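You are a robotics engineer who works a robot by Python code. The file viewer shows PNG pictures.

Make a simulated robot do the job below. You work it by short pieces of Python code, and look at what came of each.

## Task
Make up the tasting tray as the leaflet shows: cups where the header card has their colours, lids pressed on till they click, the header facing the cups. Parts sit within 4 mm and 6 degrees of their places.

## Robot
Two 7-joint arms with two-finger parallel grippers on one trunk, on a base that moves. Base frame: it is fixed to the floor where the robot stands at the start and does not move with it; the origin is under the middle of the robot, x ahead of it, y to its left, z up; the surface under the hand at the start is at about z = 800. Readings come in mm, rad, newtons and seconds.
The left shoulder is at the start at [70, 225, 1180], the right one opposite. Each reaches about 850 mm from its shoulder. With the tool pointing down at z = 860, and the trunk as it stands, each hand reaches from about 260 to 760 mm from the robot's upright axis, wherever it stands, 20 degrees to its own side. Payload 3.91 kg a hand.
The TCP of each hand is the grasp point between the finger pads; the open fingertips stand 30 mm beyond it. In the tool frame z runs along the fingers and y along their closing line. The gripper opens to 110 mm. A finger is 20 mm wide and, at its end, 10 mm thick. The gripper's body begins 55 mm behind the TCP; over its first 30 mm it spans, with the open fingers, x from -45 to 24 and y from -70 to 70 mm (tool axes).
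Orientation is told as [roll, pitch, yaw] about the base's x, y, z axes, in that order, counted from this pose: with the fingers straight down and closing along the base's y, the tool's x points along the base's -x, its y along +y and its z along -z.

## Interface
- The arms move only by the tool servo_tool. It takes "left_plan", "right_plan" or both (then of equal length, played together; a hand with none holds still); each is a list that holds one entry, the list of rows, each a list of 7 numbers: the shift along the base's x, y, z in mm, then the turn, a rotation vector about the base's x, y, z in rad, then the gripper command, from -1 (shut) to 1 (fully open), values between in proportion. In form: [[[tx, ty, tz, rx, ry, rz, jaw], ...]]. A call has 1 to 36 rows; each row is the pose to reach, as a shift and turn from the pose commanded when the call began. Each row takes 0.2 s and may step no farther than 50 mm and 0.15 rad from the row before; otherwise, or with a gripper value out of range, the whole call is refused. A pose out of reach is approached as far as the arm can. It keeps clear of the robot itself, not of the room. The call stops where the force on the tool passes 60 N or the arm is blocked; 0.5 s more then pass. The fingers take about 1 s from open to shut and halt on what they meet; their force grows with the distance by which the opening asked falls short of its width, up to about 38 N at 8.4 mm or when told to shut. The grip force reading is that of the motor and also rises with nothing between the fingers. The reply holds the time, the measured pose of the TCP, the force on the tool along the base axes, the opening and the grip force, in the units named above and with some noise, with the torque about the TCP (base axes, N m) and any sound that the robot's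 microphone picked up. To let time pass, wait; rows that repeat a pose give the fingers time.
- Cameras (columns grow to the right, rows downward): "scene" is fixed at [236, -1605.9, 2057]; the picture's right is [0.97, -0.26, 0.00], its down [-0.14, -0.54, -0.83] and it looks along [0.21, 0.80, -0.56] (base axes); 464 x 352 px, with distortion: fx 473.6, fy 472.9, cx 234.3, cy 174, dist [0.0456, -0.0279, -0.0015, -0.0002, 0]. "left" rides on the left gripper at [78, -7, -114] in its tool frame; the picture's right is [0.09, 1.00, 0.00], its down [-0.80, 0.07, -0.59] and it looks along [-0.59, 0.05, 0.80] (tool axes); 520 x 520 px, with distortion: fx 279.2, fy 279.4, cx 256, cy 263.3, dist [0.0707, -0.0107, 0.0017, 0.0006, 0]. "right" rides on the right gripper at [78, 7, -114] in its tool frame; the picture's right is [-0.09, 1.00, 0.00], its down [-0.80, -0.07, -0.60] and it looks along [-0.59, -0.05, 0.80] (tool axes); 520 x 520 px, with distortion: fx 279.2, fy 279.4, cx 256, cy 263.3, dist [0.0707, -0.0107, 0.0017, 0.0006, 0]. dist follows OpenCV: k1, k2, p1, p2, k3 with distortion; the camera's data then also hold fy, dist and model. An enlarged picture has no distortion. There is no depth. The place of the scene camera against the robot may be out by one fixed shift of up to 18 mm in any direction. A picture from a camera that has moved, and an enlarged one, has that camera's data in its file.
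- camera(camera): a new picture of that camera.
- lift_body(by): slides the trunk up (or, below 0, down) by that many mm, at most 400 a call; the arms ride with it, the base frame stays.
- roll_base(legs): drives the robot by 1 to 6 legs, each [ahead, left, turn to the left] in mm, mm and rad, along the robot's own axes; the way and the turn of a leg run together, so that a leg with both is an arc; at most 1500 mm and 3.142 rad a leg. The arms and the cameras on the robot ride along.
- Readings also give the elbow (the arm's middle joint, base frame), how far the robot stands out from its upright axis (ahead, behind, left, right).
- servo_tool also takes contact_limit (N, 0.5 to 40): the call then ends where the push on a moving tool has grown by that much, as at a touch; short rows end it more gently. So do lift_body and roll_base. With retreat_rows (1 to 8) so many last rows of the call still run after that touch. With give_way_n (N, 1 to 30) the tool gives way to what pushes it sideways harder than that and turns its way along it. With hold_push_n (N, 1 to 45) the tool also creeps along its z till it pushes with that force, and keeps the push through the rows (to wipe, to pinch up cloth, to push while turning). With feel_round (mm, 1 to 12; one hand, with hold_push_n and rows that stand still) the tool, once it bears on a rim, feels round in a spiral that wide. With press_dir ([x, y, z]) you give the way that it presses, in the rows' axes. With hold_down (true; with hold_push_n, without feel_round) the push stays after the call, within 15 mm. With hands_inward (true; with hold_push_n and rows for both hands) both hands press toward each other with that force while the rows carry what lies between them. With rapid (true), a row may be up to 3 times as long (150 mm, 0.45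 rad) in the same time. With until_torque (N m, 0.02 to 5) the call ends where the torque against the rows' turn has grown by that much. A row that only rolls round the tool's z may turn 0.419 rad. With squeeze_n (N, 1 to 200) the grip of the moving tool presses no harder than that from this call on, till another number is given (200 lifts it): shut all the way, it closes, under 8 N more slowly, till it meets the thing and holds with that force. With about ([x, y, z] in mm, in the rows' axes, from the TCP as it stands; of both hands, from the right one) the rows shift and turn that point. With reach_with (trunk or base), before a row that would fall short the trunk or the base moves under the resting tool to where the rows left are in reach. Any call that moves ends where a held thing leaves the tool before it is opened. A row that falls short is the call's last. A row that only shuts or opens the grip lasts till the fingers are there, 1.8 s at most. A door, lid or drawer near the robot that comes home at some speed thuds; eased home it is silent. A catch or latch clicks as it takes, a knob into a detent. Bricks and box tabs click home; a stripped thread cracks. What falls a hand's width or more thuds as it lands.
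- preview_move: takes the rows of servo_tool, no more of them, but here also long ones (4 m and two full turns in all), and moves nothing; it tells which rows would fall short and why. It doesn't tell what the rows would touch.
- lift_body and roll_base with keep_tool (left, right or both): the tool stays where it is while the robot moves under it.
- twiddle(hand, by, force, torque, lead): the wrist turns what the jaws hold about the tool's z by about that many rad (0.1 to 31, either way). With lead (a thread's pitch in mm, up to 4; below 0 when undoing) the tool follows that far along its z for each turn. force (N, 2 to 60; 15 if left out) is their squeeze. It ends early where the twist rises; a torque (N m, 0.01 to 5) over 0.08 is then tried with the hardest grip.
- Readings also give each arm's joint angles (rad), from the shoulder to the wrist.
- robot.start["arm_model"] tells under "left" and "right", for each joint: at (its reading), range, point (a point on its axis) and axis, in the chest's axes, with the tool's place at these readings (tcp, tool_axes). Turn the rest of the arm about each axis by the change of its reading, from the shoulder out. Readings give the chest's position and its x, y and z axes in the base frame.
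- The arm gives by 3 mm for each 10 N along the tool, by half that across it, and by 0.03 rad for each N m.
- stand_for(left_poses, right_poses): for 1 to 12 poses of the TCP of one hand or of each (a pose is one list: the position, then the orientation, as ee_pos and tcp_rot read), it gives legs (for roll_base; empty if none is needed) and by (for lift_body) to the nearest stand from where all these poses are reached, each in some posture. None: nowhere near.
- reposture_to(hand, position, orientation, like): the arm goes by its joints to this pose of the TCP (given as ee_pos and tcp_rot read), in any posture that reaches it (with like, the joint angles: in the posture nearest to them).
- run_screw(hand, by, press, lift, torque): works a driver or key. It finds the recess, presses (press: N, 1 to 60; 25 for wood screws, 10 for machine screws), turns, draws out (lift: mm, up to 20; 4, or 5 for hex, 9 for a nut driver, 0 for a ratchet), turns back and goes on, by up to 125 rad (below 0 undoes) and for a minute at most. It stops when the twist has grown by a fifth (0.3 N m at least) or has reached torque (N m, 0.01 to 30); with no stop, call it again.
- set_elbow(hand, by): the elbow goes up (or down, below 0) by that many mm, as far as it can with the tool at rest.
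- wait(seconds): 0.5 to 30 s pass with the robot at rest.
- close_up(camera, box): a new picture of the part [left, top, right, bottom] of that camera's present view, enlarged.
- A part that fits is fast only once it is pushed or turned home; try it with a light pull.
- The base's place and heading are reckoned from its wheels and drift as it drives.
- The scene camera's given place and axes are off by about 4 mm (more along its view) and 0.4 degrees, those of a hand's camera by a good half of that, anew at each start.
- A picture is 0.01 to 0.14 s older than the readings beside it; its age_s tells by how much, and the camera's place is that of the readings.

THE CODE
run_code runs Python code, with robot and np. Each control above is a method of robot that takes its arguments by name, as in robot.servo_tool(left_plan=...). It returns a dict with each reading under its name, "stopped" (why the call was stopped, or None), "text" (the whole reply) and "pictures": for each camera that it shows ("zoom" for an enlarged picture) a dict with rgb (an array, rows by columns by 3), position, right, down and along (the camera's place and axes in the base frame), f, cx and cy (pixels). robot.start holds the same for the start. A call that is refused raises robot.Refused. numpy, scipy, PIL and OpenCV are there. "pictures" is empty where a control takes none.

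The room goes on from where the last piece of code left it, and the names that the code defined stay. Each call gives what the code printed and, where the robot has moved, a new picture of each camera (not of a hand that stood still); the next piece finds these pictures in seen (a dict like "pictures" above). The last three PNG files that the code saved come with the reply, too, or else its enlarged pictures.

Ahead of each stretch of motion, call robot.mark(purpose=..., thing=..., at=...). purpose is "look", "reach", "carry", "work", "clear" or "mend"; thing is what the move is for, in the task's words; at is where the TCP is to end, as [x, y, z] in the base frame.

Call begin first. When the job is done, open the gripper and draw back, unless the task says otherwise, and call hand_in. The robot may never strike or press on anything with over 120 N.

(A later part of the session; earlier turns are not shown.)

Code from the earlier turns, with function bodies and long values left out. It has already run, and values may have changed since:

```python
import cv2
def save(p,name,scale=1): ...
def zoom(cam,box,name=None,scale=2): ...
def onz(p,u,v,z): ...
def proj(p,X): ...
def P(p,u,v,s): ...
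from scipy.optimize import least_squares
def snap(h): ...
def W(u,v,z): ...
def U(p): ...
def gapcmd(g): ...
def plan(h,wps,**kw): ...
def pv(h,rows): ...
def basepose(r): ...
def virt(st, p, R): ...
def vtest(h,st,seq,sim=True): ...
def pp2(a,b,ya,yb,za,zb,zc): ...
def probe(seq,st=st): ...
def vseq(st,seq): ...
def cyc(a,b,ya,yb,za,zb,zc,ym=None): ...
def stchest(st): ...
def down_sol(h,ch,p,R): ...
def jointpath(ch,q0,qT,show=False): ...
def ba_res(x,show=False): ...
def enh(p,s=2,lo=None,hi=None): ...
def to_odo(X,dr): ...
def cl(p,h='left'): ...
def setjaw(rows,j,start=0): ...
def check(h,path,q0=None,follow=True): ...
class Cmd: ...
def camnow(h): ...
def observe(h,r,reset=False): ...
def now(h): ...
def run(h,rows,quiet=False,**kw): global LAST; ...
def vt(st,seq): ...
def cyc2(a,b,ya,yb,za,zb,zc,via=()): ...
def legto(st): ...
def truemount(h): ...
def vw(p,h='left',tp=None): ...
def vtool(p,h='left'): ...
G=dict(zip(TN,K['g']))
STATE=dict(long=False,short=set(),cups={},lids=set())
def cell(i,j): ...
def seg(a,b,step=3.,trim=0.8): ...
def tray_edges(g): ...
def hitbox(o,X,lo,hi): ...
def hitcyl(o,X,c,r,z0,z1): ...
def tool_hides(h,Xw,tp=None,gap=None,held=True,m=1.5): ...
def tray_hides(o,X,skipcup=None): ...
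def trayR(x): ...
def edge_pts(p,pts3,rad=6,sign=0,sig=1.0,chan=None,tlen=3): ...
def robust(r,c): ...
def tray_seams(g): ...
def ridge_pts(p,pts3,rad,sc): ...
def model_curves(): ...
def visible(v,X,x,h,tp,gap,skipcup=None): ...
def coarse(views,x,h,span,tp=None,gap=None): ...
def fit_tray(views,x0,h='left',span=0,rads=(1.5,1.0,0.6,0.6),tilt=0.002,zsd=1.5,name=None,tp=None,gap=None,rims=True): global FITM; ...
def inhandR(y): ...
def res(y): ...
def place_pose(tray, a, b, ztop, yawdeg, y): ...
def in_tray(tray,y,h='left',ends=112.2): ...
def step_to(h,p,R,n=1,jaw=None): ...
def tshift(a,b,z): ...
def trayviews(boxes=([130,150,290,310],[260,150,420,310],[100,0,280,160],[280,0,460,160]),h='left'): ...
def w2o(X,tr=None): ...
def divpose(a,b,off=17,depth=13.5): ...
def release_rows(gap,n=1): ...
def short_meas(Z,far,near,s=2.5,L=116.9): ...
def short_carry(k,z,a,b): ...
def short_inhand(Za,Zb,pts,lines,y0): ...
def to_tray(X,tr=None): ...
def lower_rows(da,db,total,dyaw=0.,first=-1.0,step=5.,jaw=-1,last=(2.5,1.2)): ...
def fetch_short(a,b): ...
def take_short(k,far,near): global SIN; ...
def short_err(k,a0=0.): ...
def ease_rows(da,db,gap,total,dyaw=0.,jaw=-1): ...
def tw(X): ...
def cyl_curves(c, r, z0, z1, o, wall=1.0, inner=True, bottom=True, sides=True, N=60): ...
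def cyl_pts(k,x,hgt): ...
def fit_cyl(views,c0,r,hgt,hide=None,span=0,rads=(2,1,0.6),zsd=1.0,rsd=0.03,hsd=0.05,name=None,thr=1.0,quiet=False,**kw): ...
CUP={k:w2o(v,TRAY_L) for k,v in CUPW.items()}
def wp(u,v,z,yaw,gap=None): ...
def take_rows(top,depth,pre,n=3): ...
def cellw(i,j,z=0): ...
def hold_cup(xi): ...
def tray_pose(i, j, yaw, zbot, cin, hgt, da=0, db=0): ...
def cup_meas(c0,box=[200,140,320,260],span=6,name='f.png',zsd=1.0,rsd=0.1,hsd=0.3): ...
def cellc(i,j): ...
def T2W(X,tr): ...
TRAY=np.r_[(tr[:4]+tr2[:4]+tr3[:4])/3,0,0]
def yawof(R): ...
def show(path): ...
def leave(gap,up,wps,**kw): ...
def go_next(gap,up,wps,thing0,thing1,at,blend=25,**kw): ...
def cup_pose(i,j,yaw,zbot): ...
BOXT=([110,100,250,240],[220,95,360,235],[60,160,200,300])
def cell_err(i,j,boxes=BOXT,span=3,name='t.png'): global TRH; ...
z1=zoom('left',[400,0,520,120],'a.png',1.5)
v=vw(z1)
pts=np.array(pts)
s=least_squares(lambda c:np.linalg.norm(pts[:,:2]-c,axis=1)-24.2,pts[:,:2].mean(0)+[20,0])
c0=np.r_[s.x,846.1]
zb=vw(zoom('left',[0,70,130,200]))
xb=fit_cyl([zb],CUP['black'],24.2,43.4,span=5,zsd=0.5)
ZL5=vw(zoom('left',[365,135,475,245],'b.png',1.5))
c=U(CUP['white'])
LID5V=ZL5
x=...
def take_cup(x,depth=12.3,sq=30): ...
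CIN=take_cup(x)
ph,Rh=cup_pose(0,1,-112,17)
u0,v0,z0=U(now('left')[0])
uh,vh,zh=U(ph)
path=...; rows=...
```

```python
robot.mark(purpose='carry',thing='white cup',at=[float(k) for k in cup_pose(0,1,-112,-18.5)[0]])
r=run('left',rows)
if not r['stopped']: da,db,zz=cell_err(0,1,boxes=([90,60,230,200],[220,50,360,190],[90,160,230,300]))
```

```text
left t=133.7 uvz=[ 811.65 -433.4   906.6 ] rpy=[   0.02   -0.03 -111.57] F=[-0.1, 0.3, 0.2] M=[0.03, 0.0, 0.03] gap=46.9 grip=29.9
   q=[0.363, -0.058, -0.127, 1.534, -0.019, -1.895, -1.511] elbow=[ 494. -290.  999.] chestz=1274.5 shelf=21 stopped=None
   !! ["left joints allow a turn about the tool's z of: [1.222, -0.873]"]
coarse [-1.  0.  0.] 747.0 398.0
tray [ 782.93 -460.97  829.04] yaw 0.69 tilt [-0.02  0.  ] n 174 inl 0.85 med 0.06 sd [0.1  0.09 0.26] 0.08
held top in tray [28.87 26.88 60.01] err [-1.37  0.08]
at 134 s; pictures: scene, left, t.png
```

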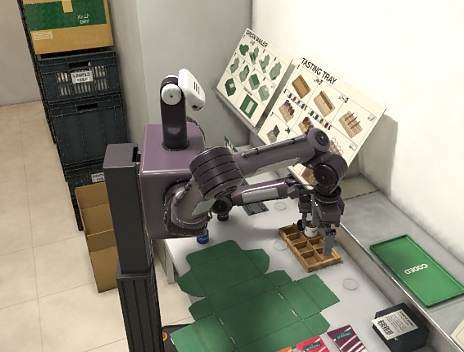

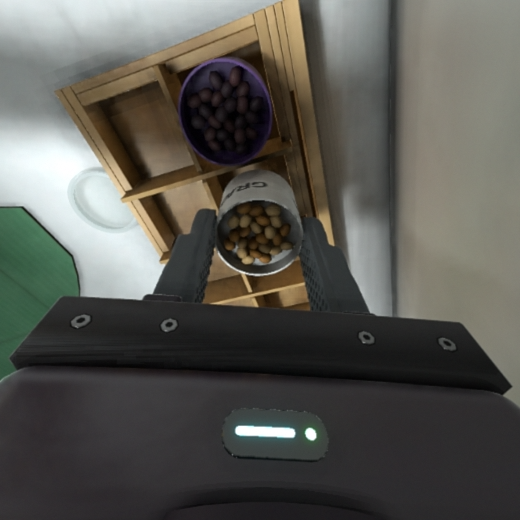

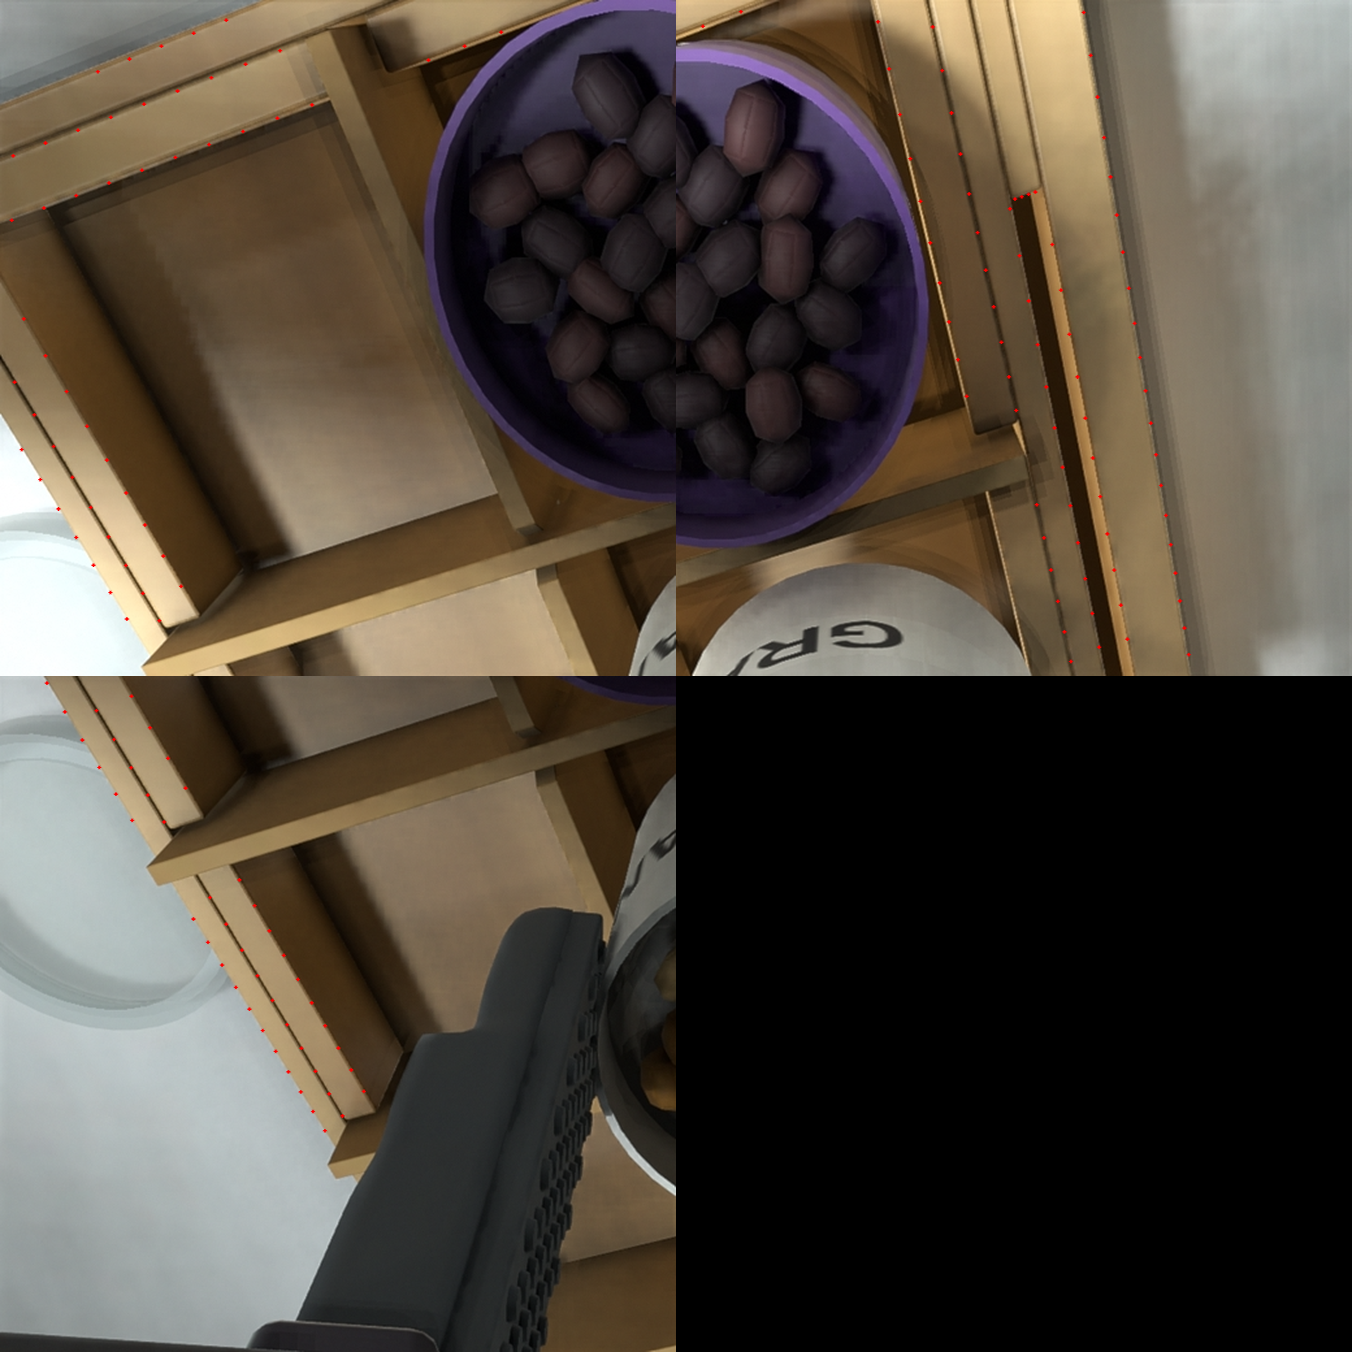

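```python
def T2W(X,tr=None):
    tr=TRH if tr is None else tr;return np.array(X,float)@trayR(tr).T+tr[:3]
v=vw(zoom('left',[165,45,290,170]))
xp=fit_cyl([v],T2W(cellc(0,0)+[0,0,25]),24.2,43.4,span=2,zsd=5,rsd=0.01,name='a.png',bottom=False,sides=False);print(to_tray(xp[:3],TRH))
t,R=now('left')
xi=cup_meas(t+R@CIN,box=[190,150,330,290],span=1,zsd=0.3,rsd=0.3,hsd=1);print(CIN)
```

```text
cyl [ 809.97 -378.37  851.48] r 24.20 h 43.40 n 57 inl 0.75 med 0.15
[28.03 82.25 22.47]
cyl [ 811.51 -433.76  889.07] r 24.37 h 42.75 n 66 inl 1.00 med 0.03
in tool [-0.37 -0.01 17.53]
[-0.34 -0.05 17.56]
at 134 s; pictures: a.png, f.png
```

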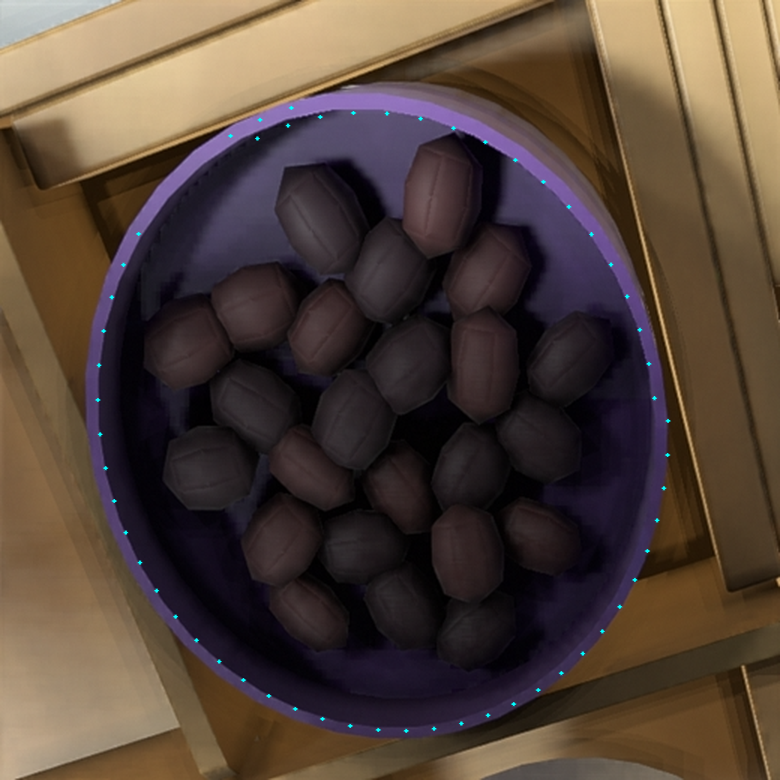

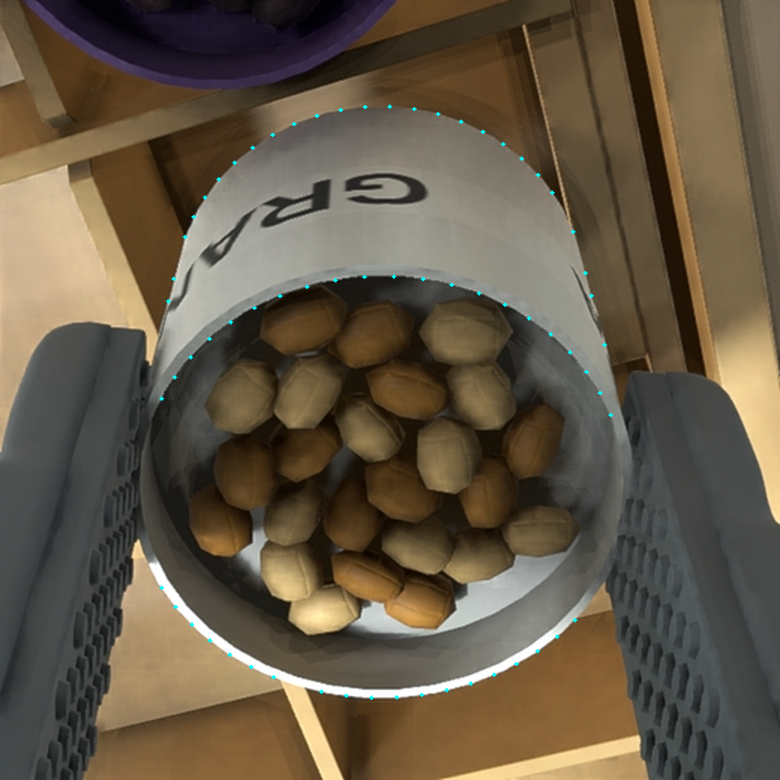

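```python
def set_down(da,db,zz,zend=23.6,boxes=None):
    rows=lower_rows(da*0.88,db*0.88,zz-zend,first=-1.5)
    r=run('left',rows,contact_limit=3,quiet=True);print('F',r['left_force'],'gap',r['left_finger_gap'],U(now('left')[0]),(r['stopped'] or '')[:60],[l for l in r['text'].split('\n') if 'sound' in l or 'heard' in l])
    return r
r=set_down(da,db,zz)
da,db,zz=cell_err(0,1,boxes=([50,60,200,210],[230,50,380,200],[70,170,220,320]),span=2)
```

```text
F [0.2, -0.5, -1.2] gap 46.9 [ 811.11 -433.55  871.63] stopped in row 10 (left hand): the force on the tool changed []
coarse [ 0. -1.  0.] 712.0 409.0
tray [ 783.84 -462.15  828.96] yaw 0.55 tilt [-0.08  0.02] n 167 inl 0.90 med 0.07 sd [0.12 0.1  0.25] 0.10
held top in tray [27.34 27.95 25.16] err [ 0.16 -0.99]
at 136 s; pictures: scene, left, t.png
```

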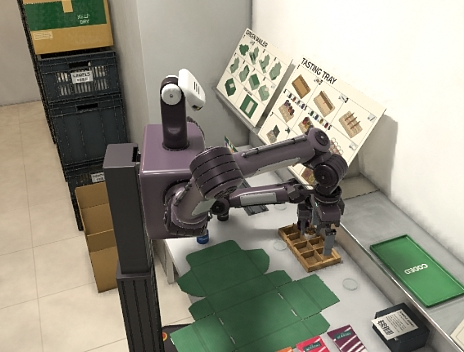

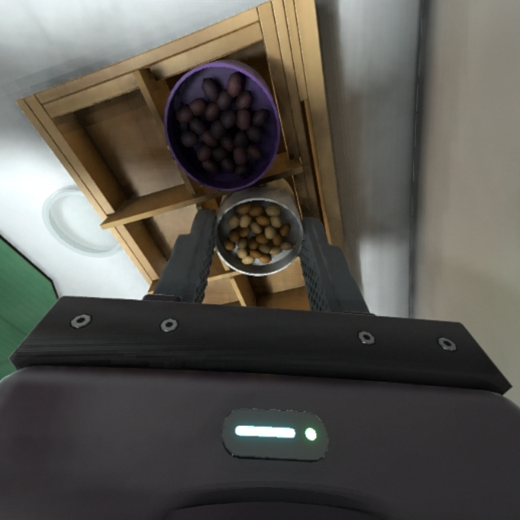

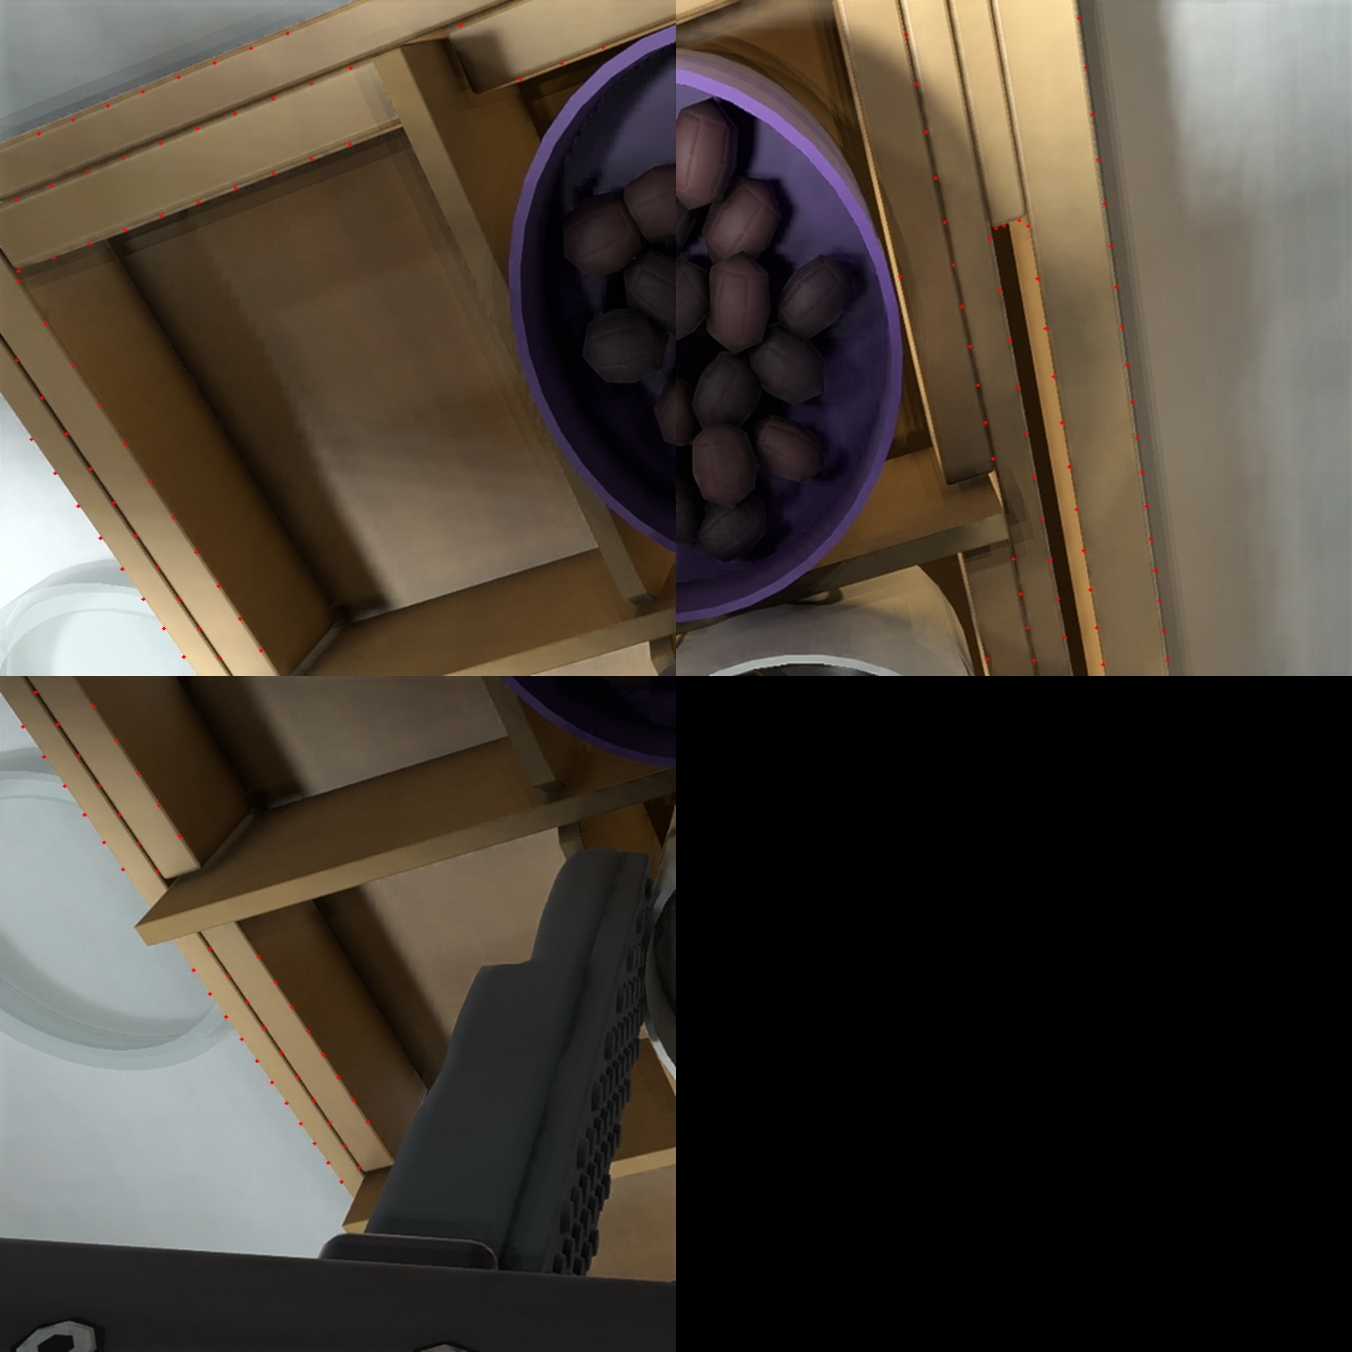

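```python
STATE['cups'][(0,1)]='white'
c=U(CUP['orange']);u0,v0,z0=U(now('left')[0])
WPS=[wp(u0-25,v0+12,897,-110,58),wp(690,-290,893,-100,64),wp(625,-100,891,-84),wp(c[0]+14,c[1]-32,889,-66),wp(c[0],c[1],884,-65)]
r=go_next(56,24,WPS,'white cup','orange cup',W(c[0],c[1],863.8),v0=12)
if r: x=cup_meas(CUP['orange'],zsd=0.5,rsd=0.3,hsd=1)
```

```text
sim ok True J6 -1.94 -1.83 J5 -0.03 0.2 shelf 31 end q [-0.05  0.25  1.53  1.61  0.19 -1.87 -2.57]
20 rows: every row is in reach
left t=142.1 uvz=[493.83 193.4  884.13] rpy=[  0.11   0.05 -65.12] F=[0.3, 0.2, 0.0] M=[0.03, 0.02, 0.01] gap=64.3 grip=0.0
   q=[-0.035, 0.246, 1.557, 1.627, 0.141, -1.868, -2.55] elbow=[ 398. -144.  987.] chestz=1272.6 shelf=181 stopped=None
   !! ["left joints allow a turn about the tool's z of: [1.222, -1.92]"]
cyl [495.01 194.53 846.1 ] r 24.22 h 42.71 n 84 inl 0.85 med 0.07
in tool [ 0.5   1.48 38.03]
at 142 s; pictures: scene, left, f.png
```

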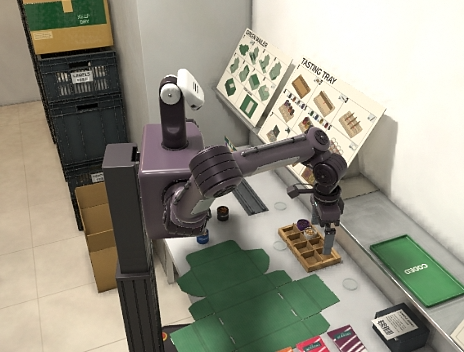

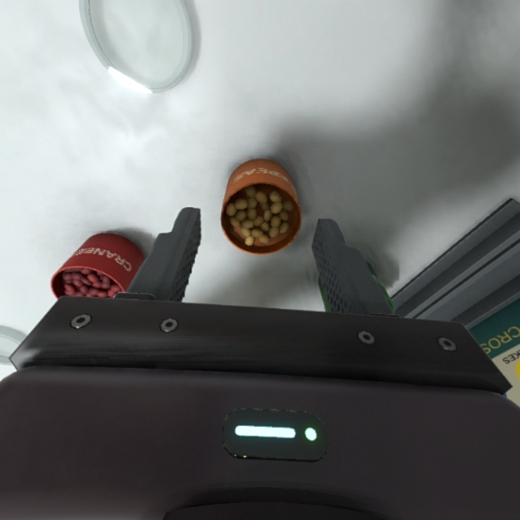

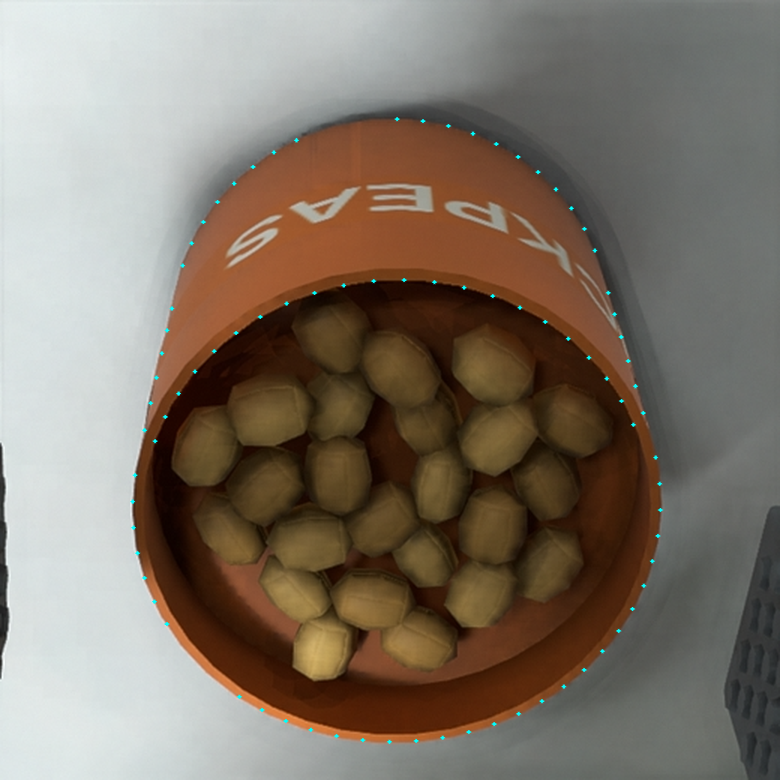

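```python
LIDV={'lid5':[LID5V],'lid1':[vw(zoom('left',[70,0,210,140]))]}
CIN=take_cup(x)
ONTAB={k for k in CUP if k not in('purple','white','orange')}
def carry_clear(path,r,below,skip=None):
    # least sideways gap between the carried thing and standing cups whose top is not at least 6 mm under its bottom
    ps=np.array([now('left')[0]]+[p for p,R,j in path]);ps=np.concatenate([np.linspace(a,b,8) for a,b in zip(ps[:-1],ps[1:])]);out={}
    obs={k:CUP[k] for k in ONTAB};obs.update({n:T2W(cellc(*ij)+[0,0,25],TRAY) for ij,n in STATE['cups'].items() if ij!=skip})
    for k,c in obs.items():
        m=ps[:,2]-below<c[2]+6
        if m.any():
            d=np.linalg.norm(ps[m,:2]-c[:2],axis=1).min()-24.3-r
            if d<60: out[k]=round(float(d),1)
    q=np.array([to_tray(p,TRAY) for p in ps]);m=(np.abs(q[:,1])<117+r)&(q[:,0]>-60-r)
    print('side gaps',out,'over dividers %.1f'%((q[m,2]-below-12).min() if m.any() else 99))
ph,Rh=cup_pose(0,2,-112,17);print(U(ph))
u0,v0,z0=U(now('left')[0]);uh,vh,zh=U(ph)
rows,path=plan('left',[(W(u0,v0,z0+20),now('left')[1]),wp(u0+2,v0-40,893,-65),wp(506,0,893,-68),wp(555,-72,893,-74),wp(635,-135,894,-82),wp(665,-320,900,-100),wp(684,vh+16,zh,-109),wp(750,vh-4,zh,-111),(ph,Rh)],blend=35,acc=11,vmax=44,v0=8)
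check('left',path);ok=pv('left',rows);show(path);carry_clear(path,24.3,61.3)
```

```text
gap 47.3 grip 21.1 F [-0.1, 0.2, -1.4] None [494.8  194.73 863.82]
cyl [494.38 195.51 846.11] r 24.18 h 43.10 n 61 inl 0.98 med 0.03
in tool [ 0.87 -0.08 17.71]
[ 811.34 -488.46  906.83]
sim ok True J6 -1.98 -1.84 J5 -0.2 0.16 shelf 20 end q [ 0.45 -0.14 -0.15  1.38 -0.2  -1.86 -1.27]
24 rows: every row is in reach
(495 195 872|-65|0) (495 184 882|-65|0) (497 159 890|-65|0) (499 118 893|-66|0) (502 74 893|-67|0) (504 31 893|-67|0) (516 -10 893|-69|0) (538 -47 893|-72|0) (567 -80 893|-75|0) (600 -108 894|-79|0) (629 -138 894|-82|0) (642 -178 895|-86|0) (649 -221 897|-90|0) (656 -265 898|-95|0) (663 -308 900|-99|0) (669 -352 901|-102|0) (674 -395 903|-104|0) (680 -438 905|-107|0) (698 -471 907|-109|0) (735 -487 907|-110|0) (769 -490 907|-111|0) (791 -490 907|-111|0) (803 -489 907|-111|0) (811 -488 907|-112|0)
side gaps {'black': 30.6, 'red': 32.7, 'yellow': 23.4, 'green': 54.5, 'white': 6.2} over dividers 4.8
at 144 s; pictures: scene, left, f.png
```

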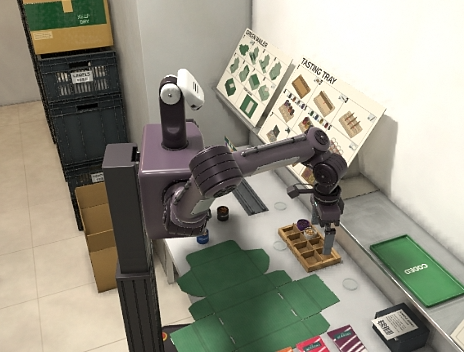

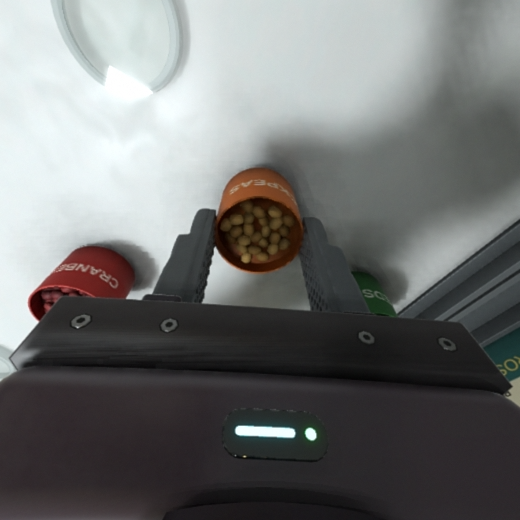

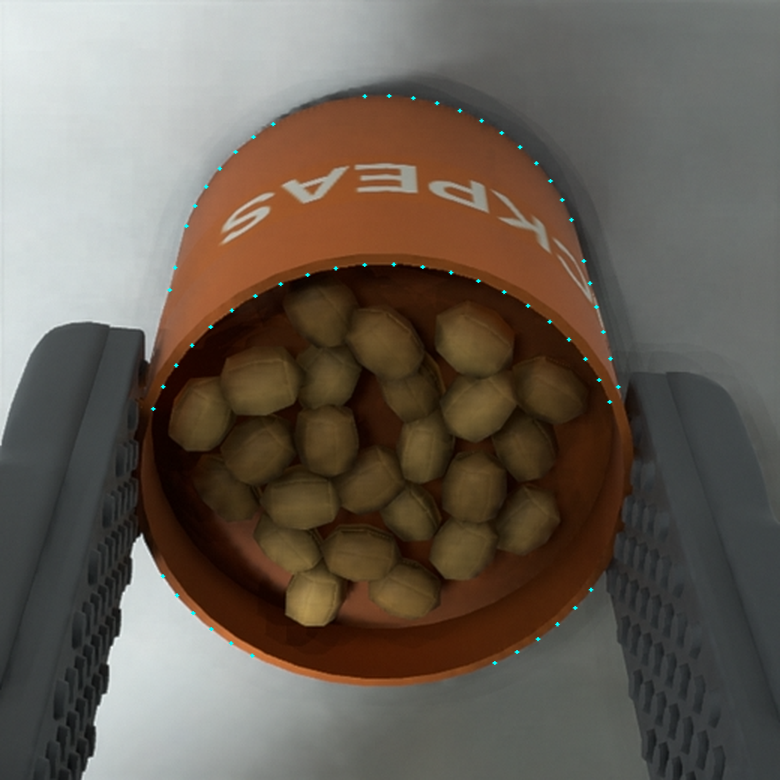

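```python
robot.mark(purpose='carry',thing='orange cup',at=[float(k) for k in cup_pose(0,2,-112,-18.5)[0]])
r=run('left',rows)
```

```text
left t=150.2 uvz=[ 811.38 -488.43  906.89] rpy=[   0.04   -0.01 -111.47] F=[0.6, -0.1, 0.9] M=[-0.01, -0.03, 0.03] gap=47.0 grip=29.7
   q=[0.442, -0.08, -0.284, 1.426, 0.171, -1.869, -1.532] elbow=[ 512. -306. 1009.] chestz=1273.4 shelf=21 stopped=None
   !! ["left joints allow a turn about the tool's z of: [1.571, -1.047]"]
at 150 s; pictures: scene, left
```

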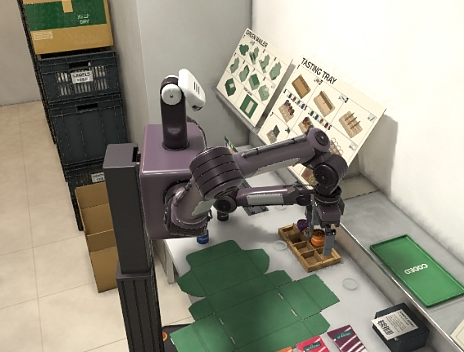

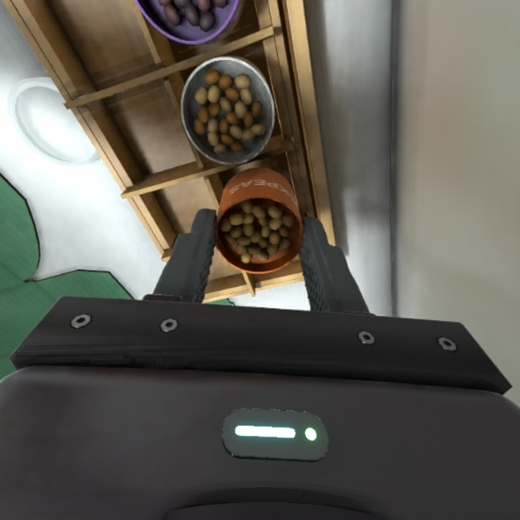

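```python
G['hc']=44.0
def cups_hide(o,X):
    hid=np.zeros(len(X),bool)
    for ij in STATE['cups']: hid|=hitcyl(o,X,cellc(*ij),(26.3 if ij in STATE['lids'] else 24.3)+2,-20,28 if ij in STATE['lids'] else 25.5)
    return hid
def div_meas(views,tr,zt=11.8,quiet=False):
    R=trayR(tr);out={}
    lines={('s',k):[np.array([[a,k*G['p']+s*1.5,zt] for a in np.arange(-56,56.1,2)]) for s in(-1,1)] for k in(1,0,-1)}
    lines['l',0]=[np.array([[s*1.5,b,zt] for b in np.arange(-110,110.1,2)]) for s in(-1,1)]
    for key,two in lines.items():
        ax=1 if key[0]=='s' else 0;best=None;offs=np.arange(-2.5,2.51,0.1);sc=np.zeros(len(offs));n=0
        for v in views:
            im=cv2.GaussianBlur(v['rgb'].astype(np.float32),(0,0),1.2);gx=cv2.Sobel(im,-1,1,0)/8;gy=cv2.Sobel(im,-1,0,1)/8;g=np.sqrt((gx**2+gy**2).sum(2))
            for X in two:
                Xw=X@R.T+tr[:3]
                if ((Xw-v['position'])@v['along']).min()<20: continue
                q=proj(v,Xw);vis=(q>25).all(1)&(q<494).all(1)&~cups_hide(R.T@(v['position']-tr[:3]),X)&~tool_hides('left',Xw,m=3)
                if vis.sum()<2: continue
                n+=vis.sum()
                for i,o in enumerate(offs):
                    Q=proj(v,Xw[vis]+R[:,ax]*o).astype(np.float32);sc[i]+=np.sqrt(cv2.remap(g,Q[None,:,0],Q[None,:,1],1)).sum()
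        if n>=8: out[key]=(round(float(offs[np.argmax(sc)]),2),int(n),round(float(sc.max()/np.median(sc)),1))
    if not quiet: print('dividers',out)
    return out
def cell_err(i,j,boxes=BOXT,span=3,name='t.png'):
    global TRH,VH,DV
    VH=trayviews(boxes);TRH=fit_tray(VH,TRAY,span=span,tilt=0.004,zsd=3,name=name);DV=div_meas(VH,TRH)
    t,R=now('left');c=to_tray(t+R@CIN,TRH);e=cellc(i,j)-c
    print('held top in tray',c,'err',e[:2]);return e[0],e[1],c[2]
da,db,zz=cell_err(0,2,boxes=([90,100,230,240],[220,60,360,200],[180,220,320,360],[20,0,180,160]))
```

```text
coarse [-0.5  1.   0. ] 949.0 480.0
tray [ 783.61 -459.66  828.35] yaw 0.22 tilt [0.   0.01] n 230 inl 0.99 med 0.07 sd [0.08 0.32 0.16] 0.08
dividers {('s', 1): (-1.0, 63, 2.4), ('s', 0): (-0.7, 87, 3.2), ('l', 0): (-0.4, 86, 2.5)}
held top in tray [ 27.89 -28.04  60.83] err [-0.39  1.08]
at 150 s; pictures: t.png
```

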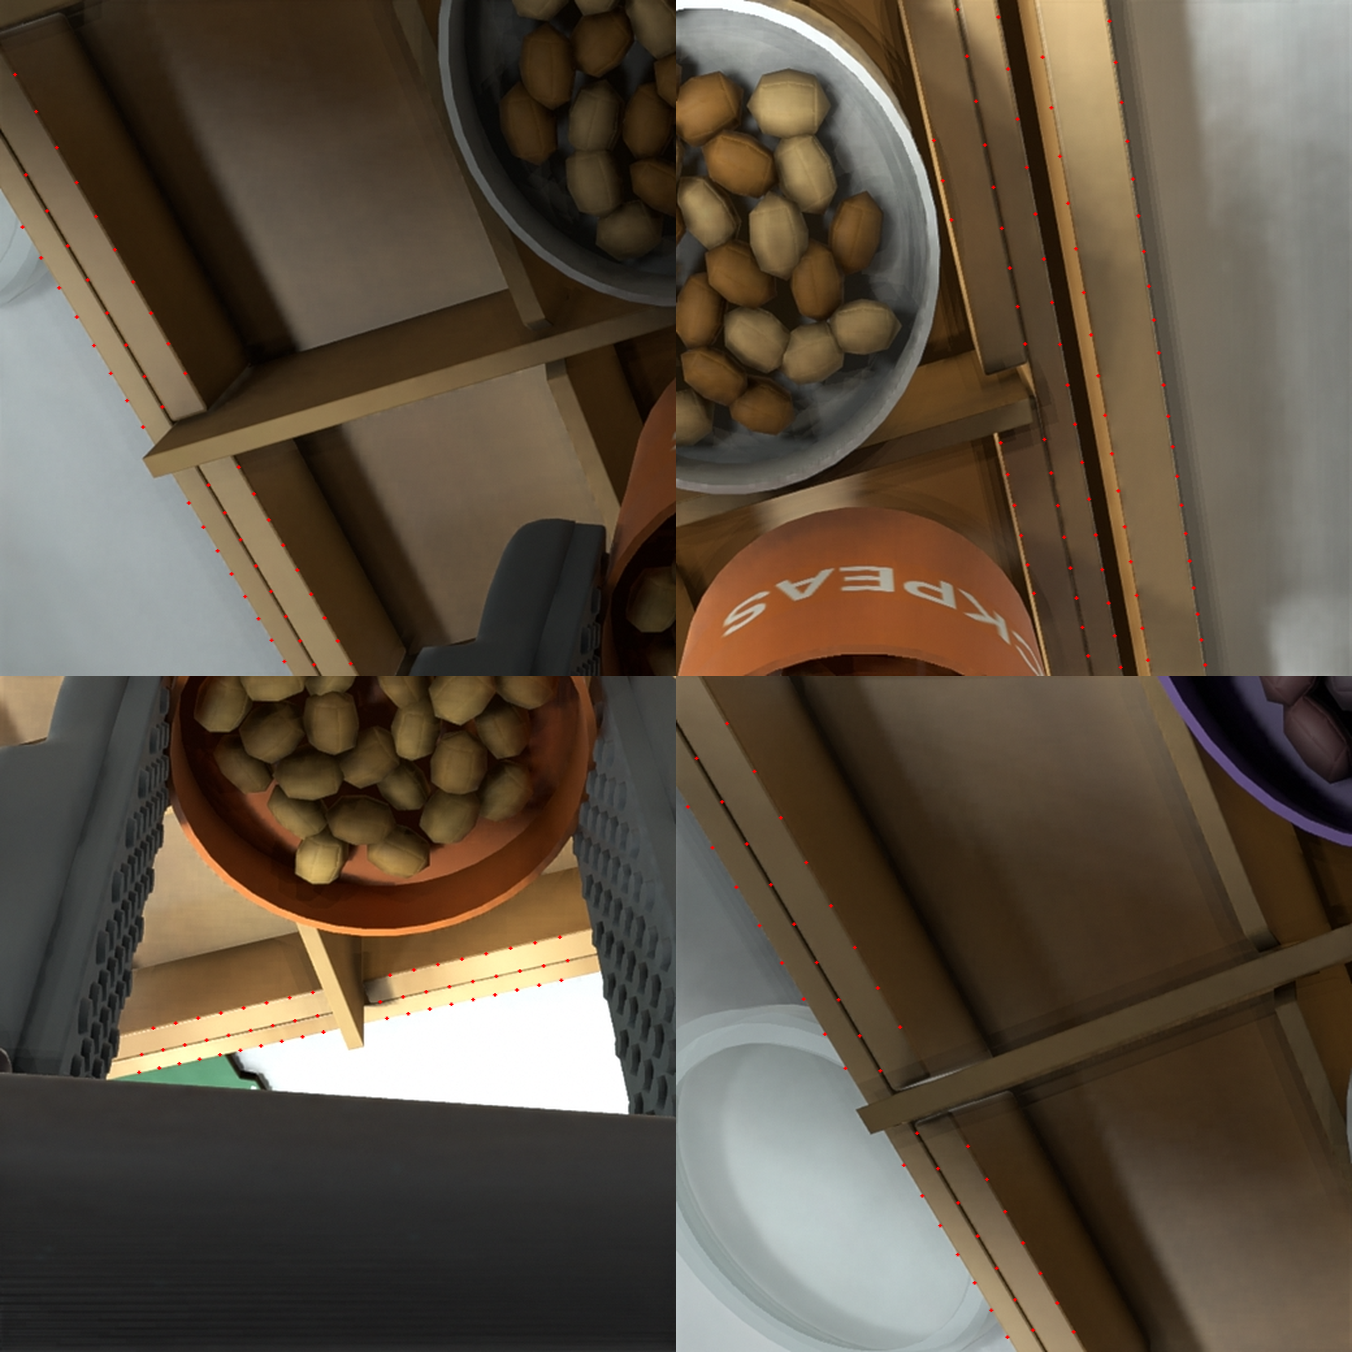

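```python
r=set_down(-0.5,0.3,zz,zend=23.9)
da,db,zz=cell_err(0,2,boxes=([50,100,200,250],[220,60,370,210],[180,220,320,360],[0,0,160,160]),span=2,name=None)
save(snap('left'),'l.png',2)
```

```text
F [-0.1, 1.0, 0.4] gap 47.0 [ 811.53 -487.92  872.55] stopped in row 10 (left hand): the force on the tool changed []
coarse [0. 0. 0.] 617.0 368.0
tray [ 783.85 -460.71  829.06] yaw 0.49 tilt [ 0.   -0.04] n 146 inl 0.97 med 0.08 sd [0.12 0.51 0.19] 0.11
dividers {('s', 1): (-0.9, 69, 2.6), ('s', 0): (-0.6, 73, 3.3), ('s', -1): (2.3, 8, 3.3), ('l', 0): (-0.5, 72, 3.1)}
held top in tray [ 27.77 -26.64  25.76] err [-0.27 -0.32]
at 153 s; pictures: scene, left, l.png
```

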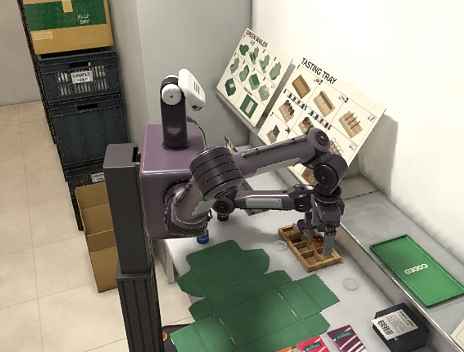

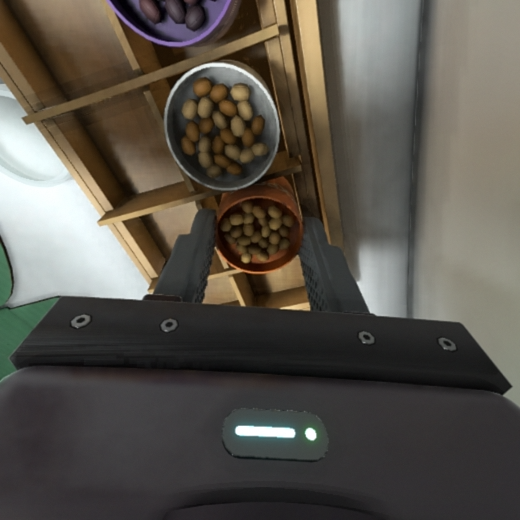

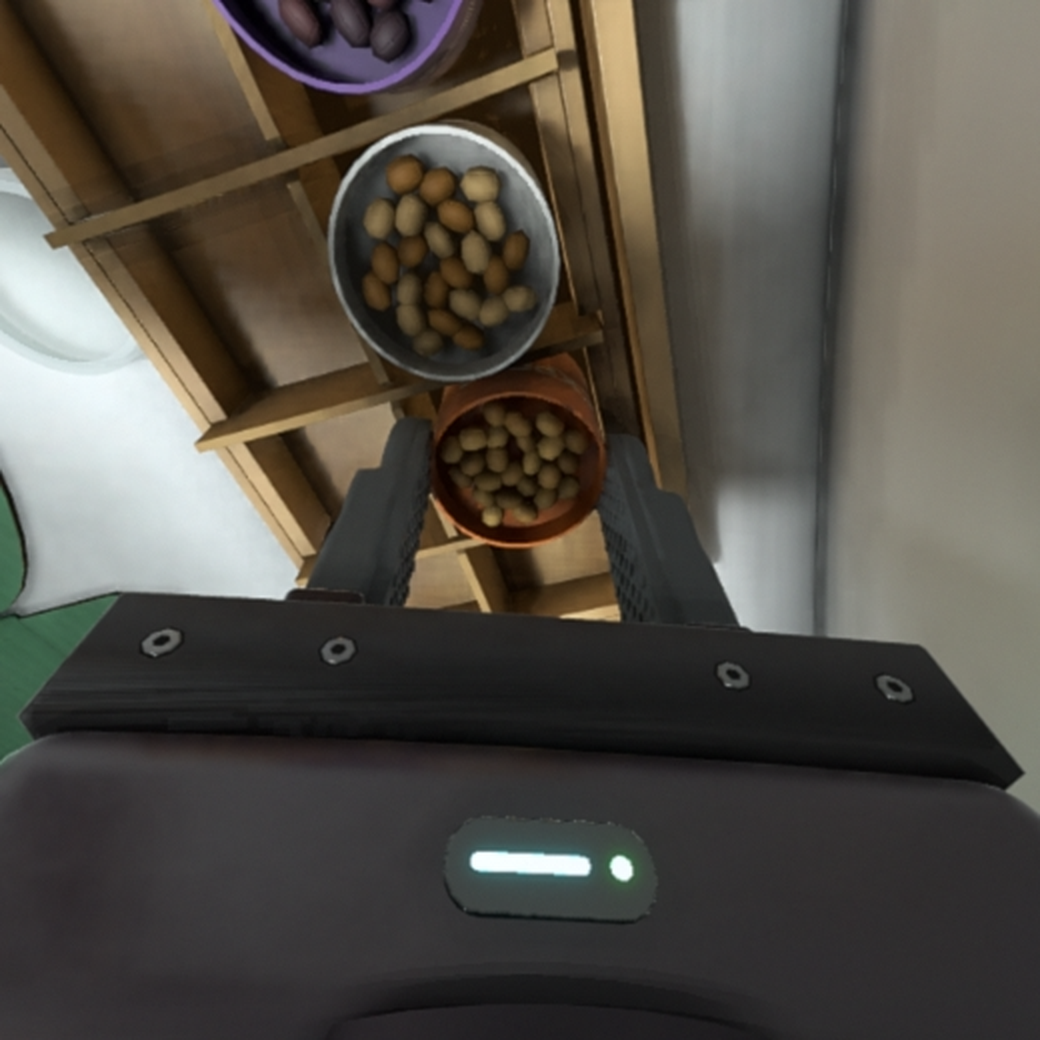

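```python
STATE['cups'][(0,2)]='orange'
c=U(CUP['black']);u0,v0,z0=U(now('left')[0])
WPS=[wp(u0-22,v0+20,897,-110,58),wp(690,-345,892,-104,64),wp(c[0]+25,c[1]-30,886,-96),wp(c[0],c[1],883,-95)]
r=go_next(56,24,WPS,'orange cup','black cup',W(c[0],c[1],863.8),v0=12)
if r: x=cup_meas(CUP['black'],zsd=0.5,rsd=0.3,hsd=1)
```

```text
sim ok True J6 -1.94 -1.76 J5 0.16 0.36 shelf 32 end q [-0.66 -0.22  0.38  2.43  0.36 -1.76 -2.17]
13 rows: every row is in reach
left t=157.2 uvz=[ 547.86 -168.45  883.09] rpy=[  0.03   0.04 -95.08] F=[0.3, -0.2, 0.0] M=[-0.01, 0.0, 0.03] gap=63.9 grip=0.1
   q=[-0.702, -0.119, 0.302, 2.435, 0.595, -1.759, -2.274] elbow=[ 202. -215. 1033.] chestz=1273.5 shelf=129 stopped=None
   !! ["left joints allow a turn about the tool's z of: [0.349, -1.396]"]
cyl [ 551.42 -169.37  845.91] r 24.28 h 43.21 n 88 inl 0.98 med 0.03
in tool [-0.63  3.6  37.18]
at 157 s; pictures: scene, left, f.png
```

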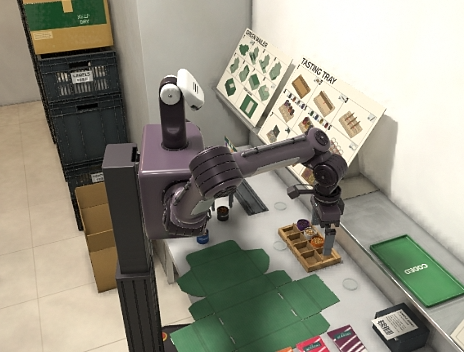

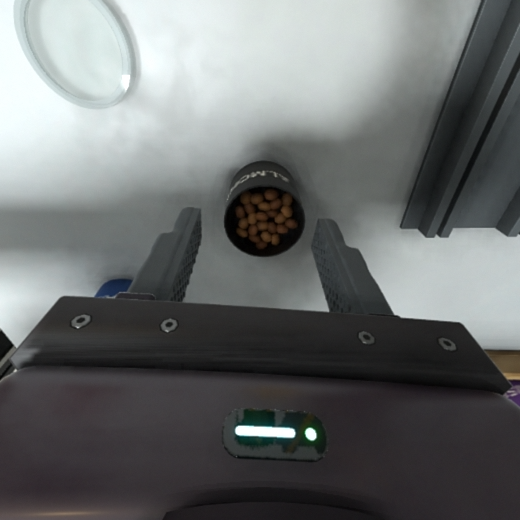

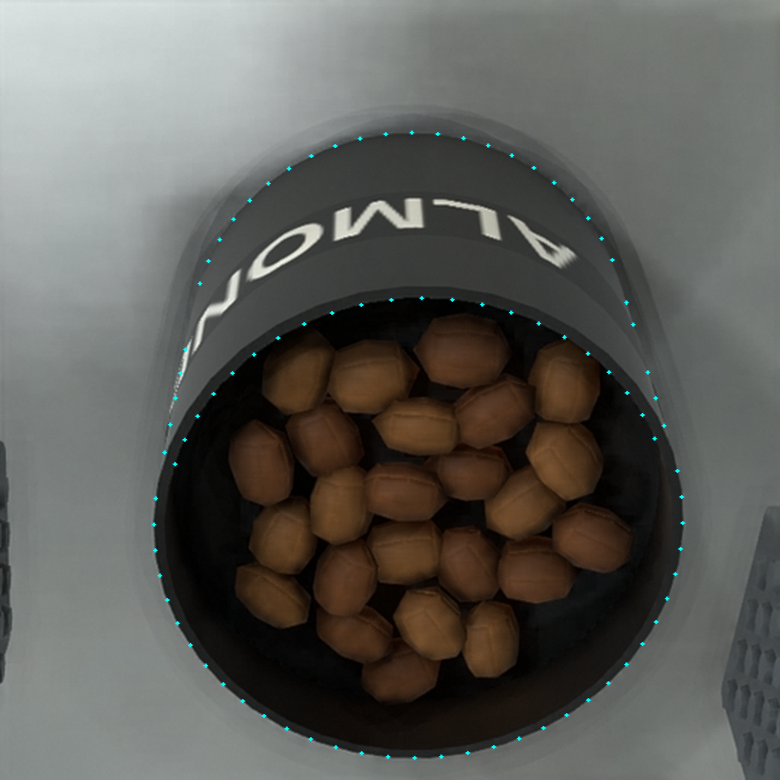

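```python
LIDV['lidA']=[vw(zoom('left',[5,0,150,145]))]
CIN=take_cup(x);ONTAB.discard('black')
ph,Rh=cup_pose(0,3,-114,17);print(U(ph))
u0,v0,z0=U(now('left')[0]);uh,vh,zh=U(ph)
rows,path=plan('left',[(W(u0,v0,z0+14),now('left')[1]),wp(u0+22,v0-28,886,-96),wp(655,-400,900,-106),wp(686,vh+18,zh,-112),wp(750,vh-4,zh,-114),(ph,Rh)],blend=35,acc=11,vmax=44,v0=8)
check('left',path);ok=pv('left',rows);show(path);carry_clear(path,24.3,61.3)
```

```text
gap 47.2 grip 29.7 F [-0.1, -0.4, -0.3] None [ 551.49 -169.24  863.53]
cyl [ 551.47 -169.03  845.9 ] r 24.28 h 43.06 n 65 inl 1.00 med 0.02
in tool [ 0.18 -0.05 17.62]
[ 811.99 -542.31  906.74]
sim ok True J6 -1.97 -1.74 J5 0.25 0.59 shelf 20 end q [ 0.56 -0.16 -0.36  1.22  0.25 -1.81 -1.56]
16 rows: every row is in reach
(552 -169 871|-95|0) (561 -181 879|-95|0) (574 -204 885|-96|0) (591 -241 889|-98|0) (607 -281 892|-100|0) (624 -322 895|-102|0) (640 -363 897|-104|0) (655 -404 900|-106|0) (666 -446 902|-108|0) (677 -488 905|-110|0) (697 -522 906|-112|0) (734 -540 907|-113|0) (768 -544 907|-114|0) (791 -544 907|-114|0) (804 -543 907|-114|0) (812 -542 907|-114|0)
side gaps {'white': 60.0, 'orange': 6.1} over dividers 4.6
at 159 s; pictures: scene, left, f.png
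```

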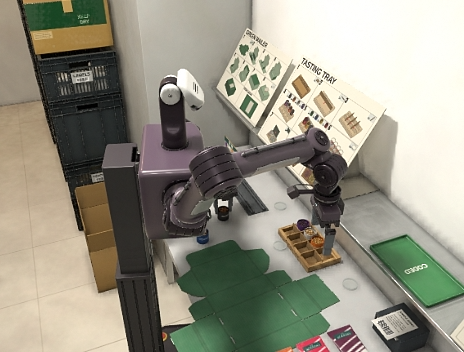

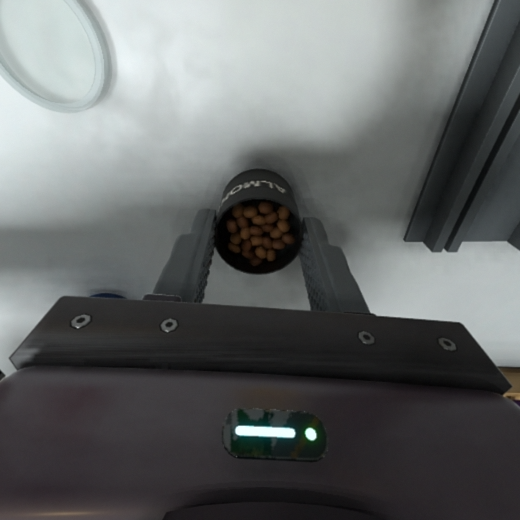

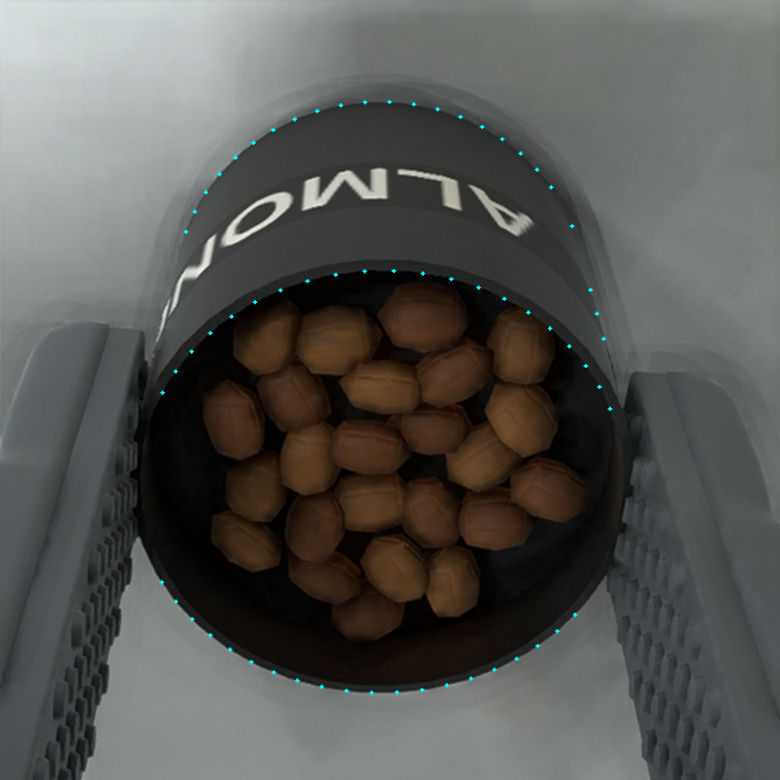

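```python
robot.mark(purpose='carry',thing='black cup',at=[float(k) for k in cup_pose(0,3,-114,-18.5)[0]])
r=run('left',rows)
if not r['stopped']: da,db,zz=cell_err(0,3,boxes=([90,100,230,240],[220,60,360,200],[120,180,260,320],[20,0,180,160]))
```

```text
left t=162.5 uvz=[ 812.05 -542.47  906.63] rpy=[   0.01    0.05 -113.59] F=[-0.9, 0.1, 0.1] M=[-0.01, -0.01, -0.01] gap=47.0 grip=30.1
   q=[0.536, -0.155, -0.354, 1.267, 0.199, -1.82, -1.513] elbow=[ 526. -334. 1027.] chestz=1272.3 shelf=21 stopped=None
   !! ["left joints allow a turn about the tool's z of: [1.047, -1.047]"]
coarse [-1. -1.  0.] 846.0 399.0
tray [ 782.88 -460.91  829.3 ] yaw 0.59 tilt [-0.06 -0.05] n 203 inl 0.91 med 0.08 sd [0.11 0.3  0.25] 0.10
dividers {('s', 0): (-0.3, 70, 2.2), ('s', -1): (-0.5, 125, 3.7), ('l', 0): (-0.4, 76, 2.4)}
held top in tray [ 28.4  -81.72  59.6 ] err [-0.9   0.27]
at 163 s; pictures: scene, left, t.png
```

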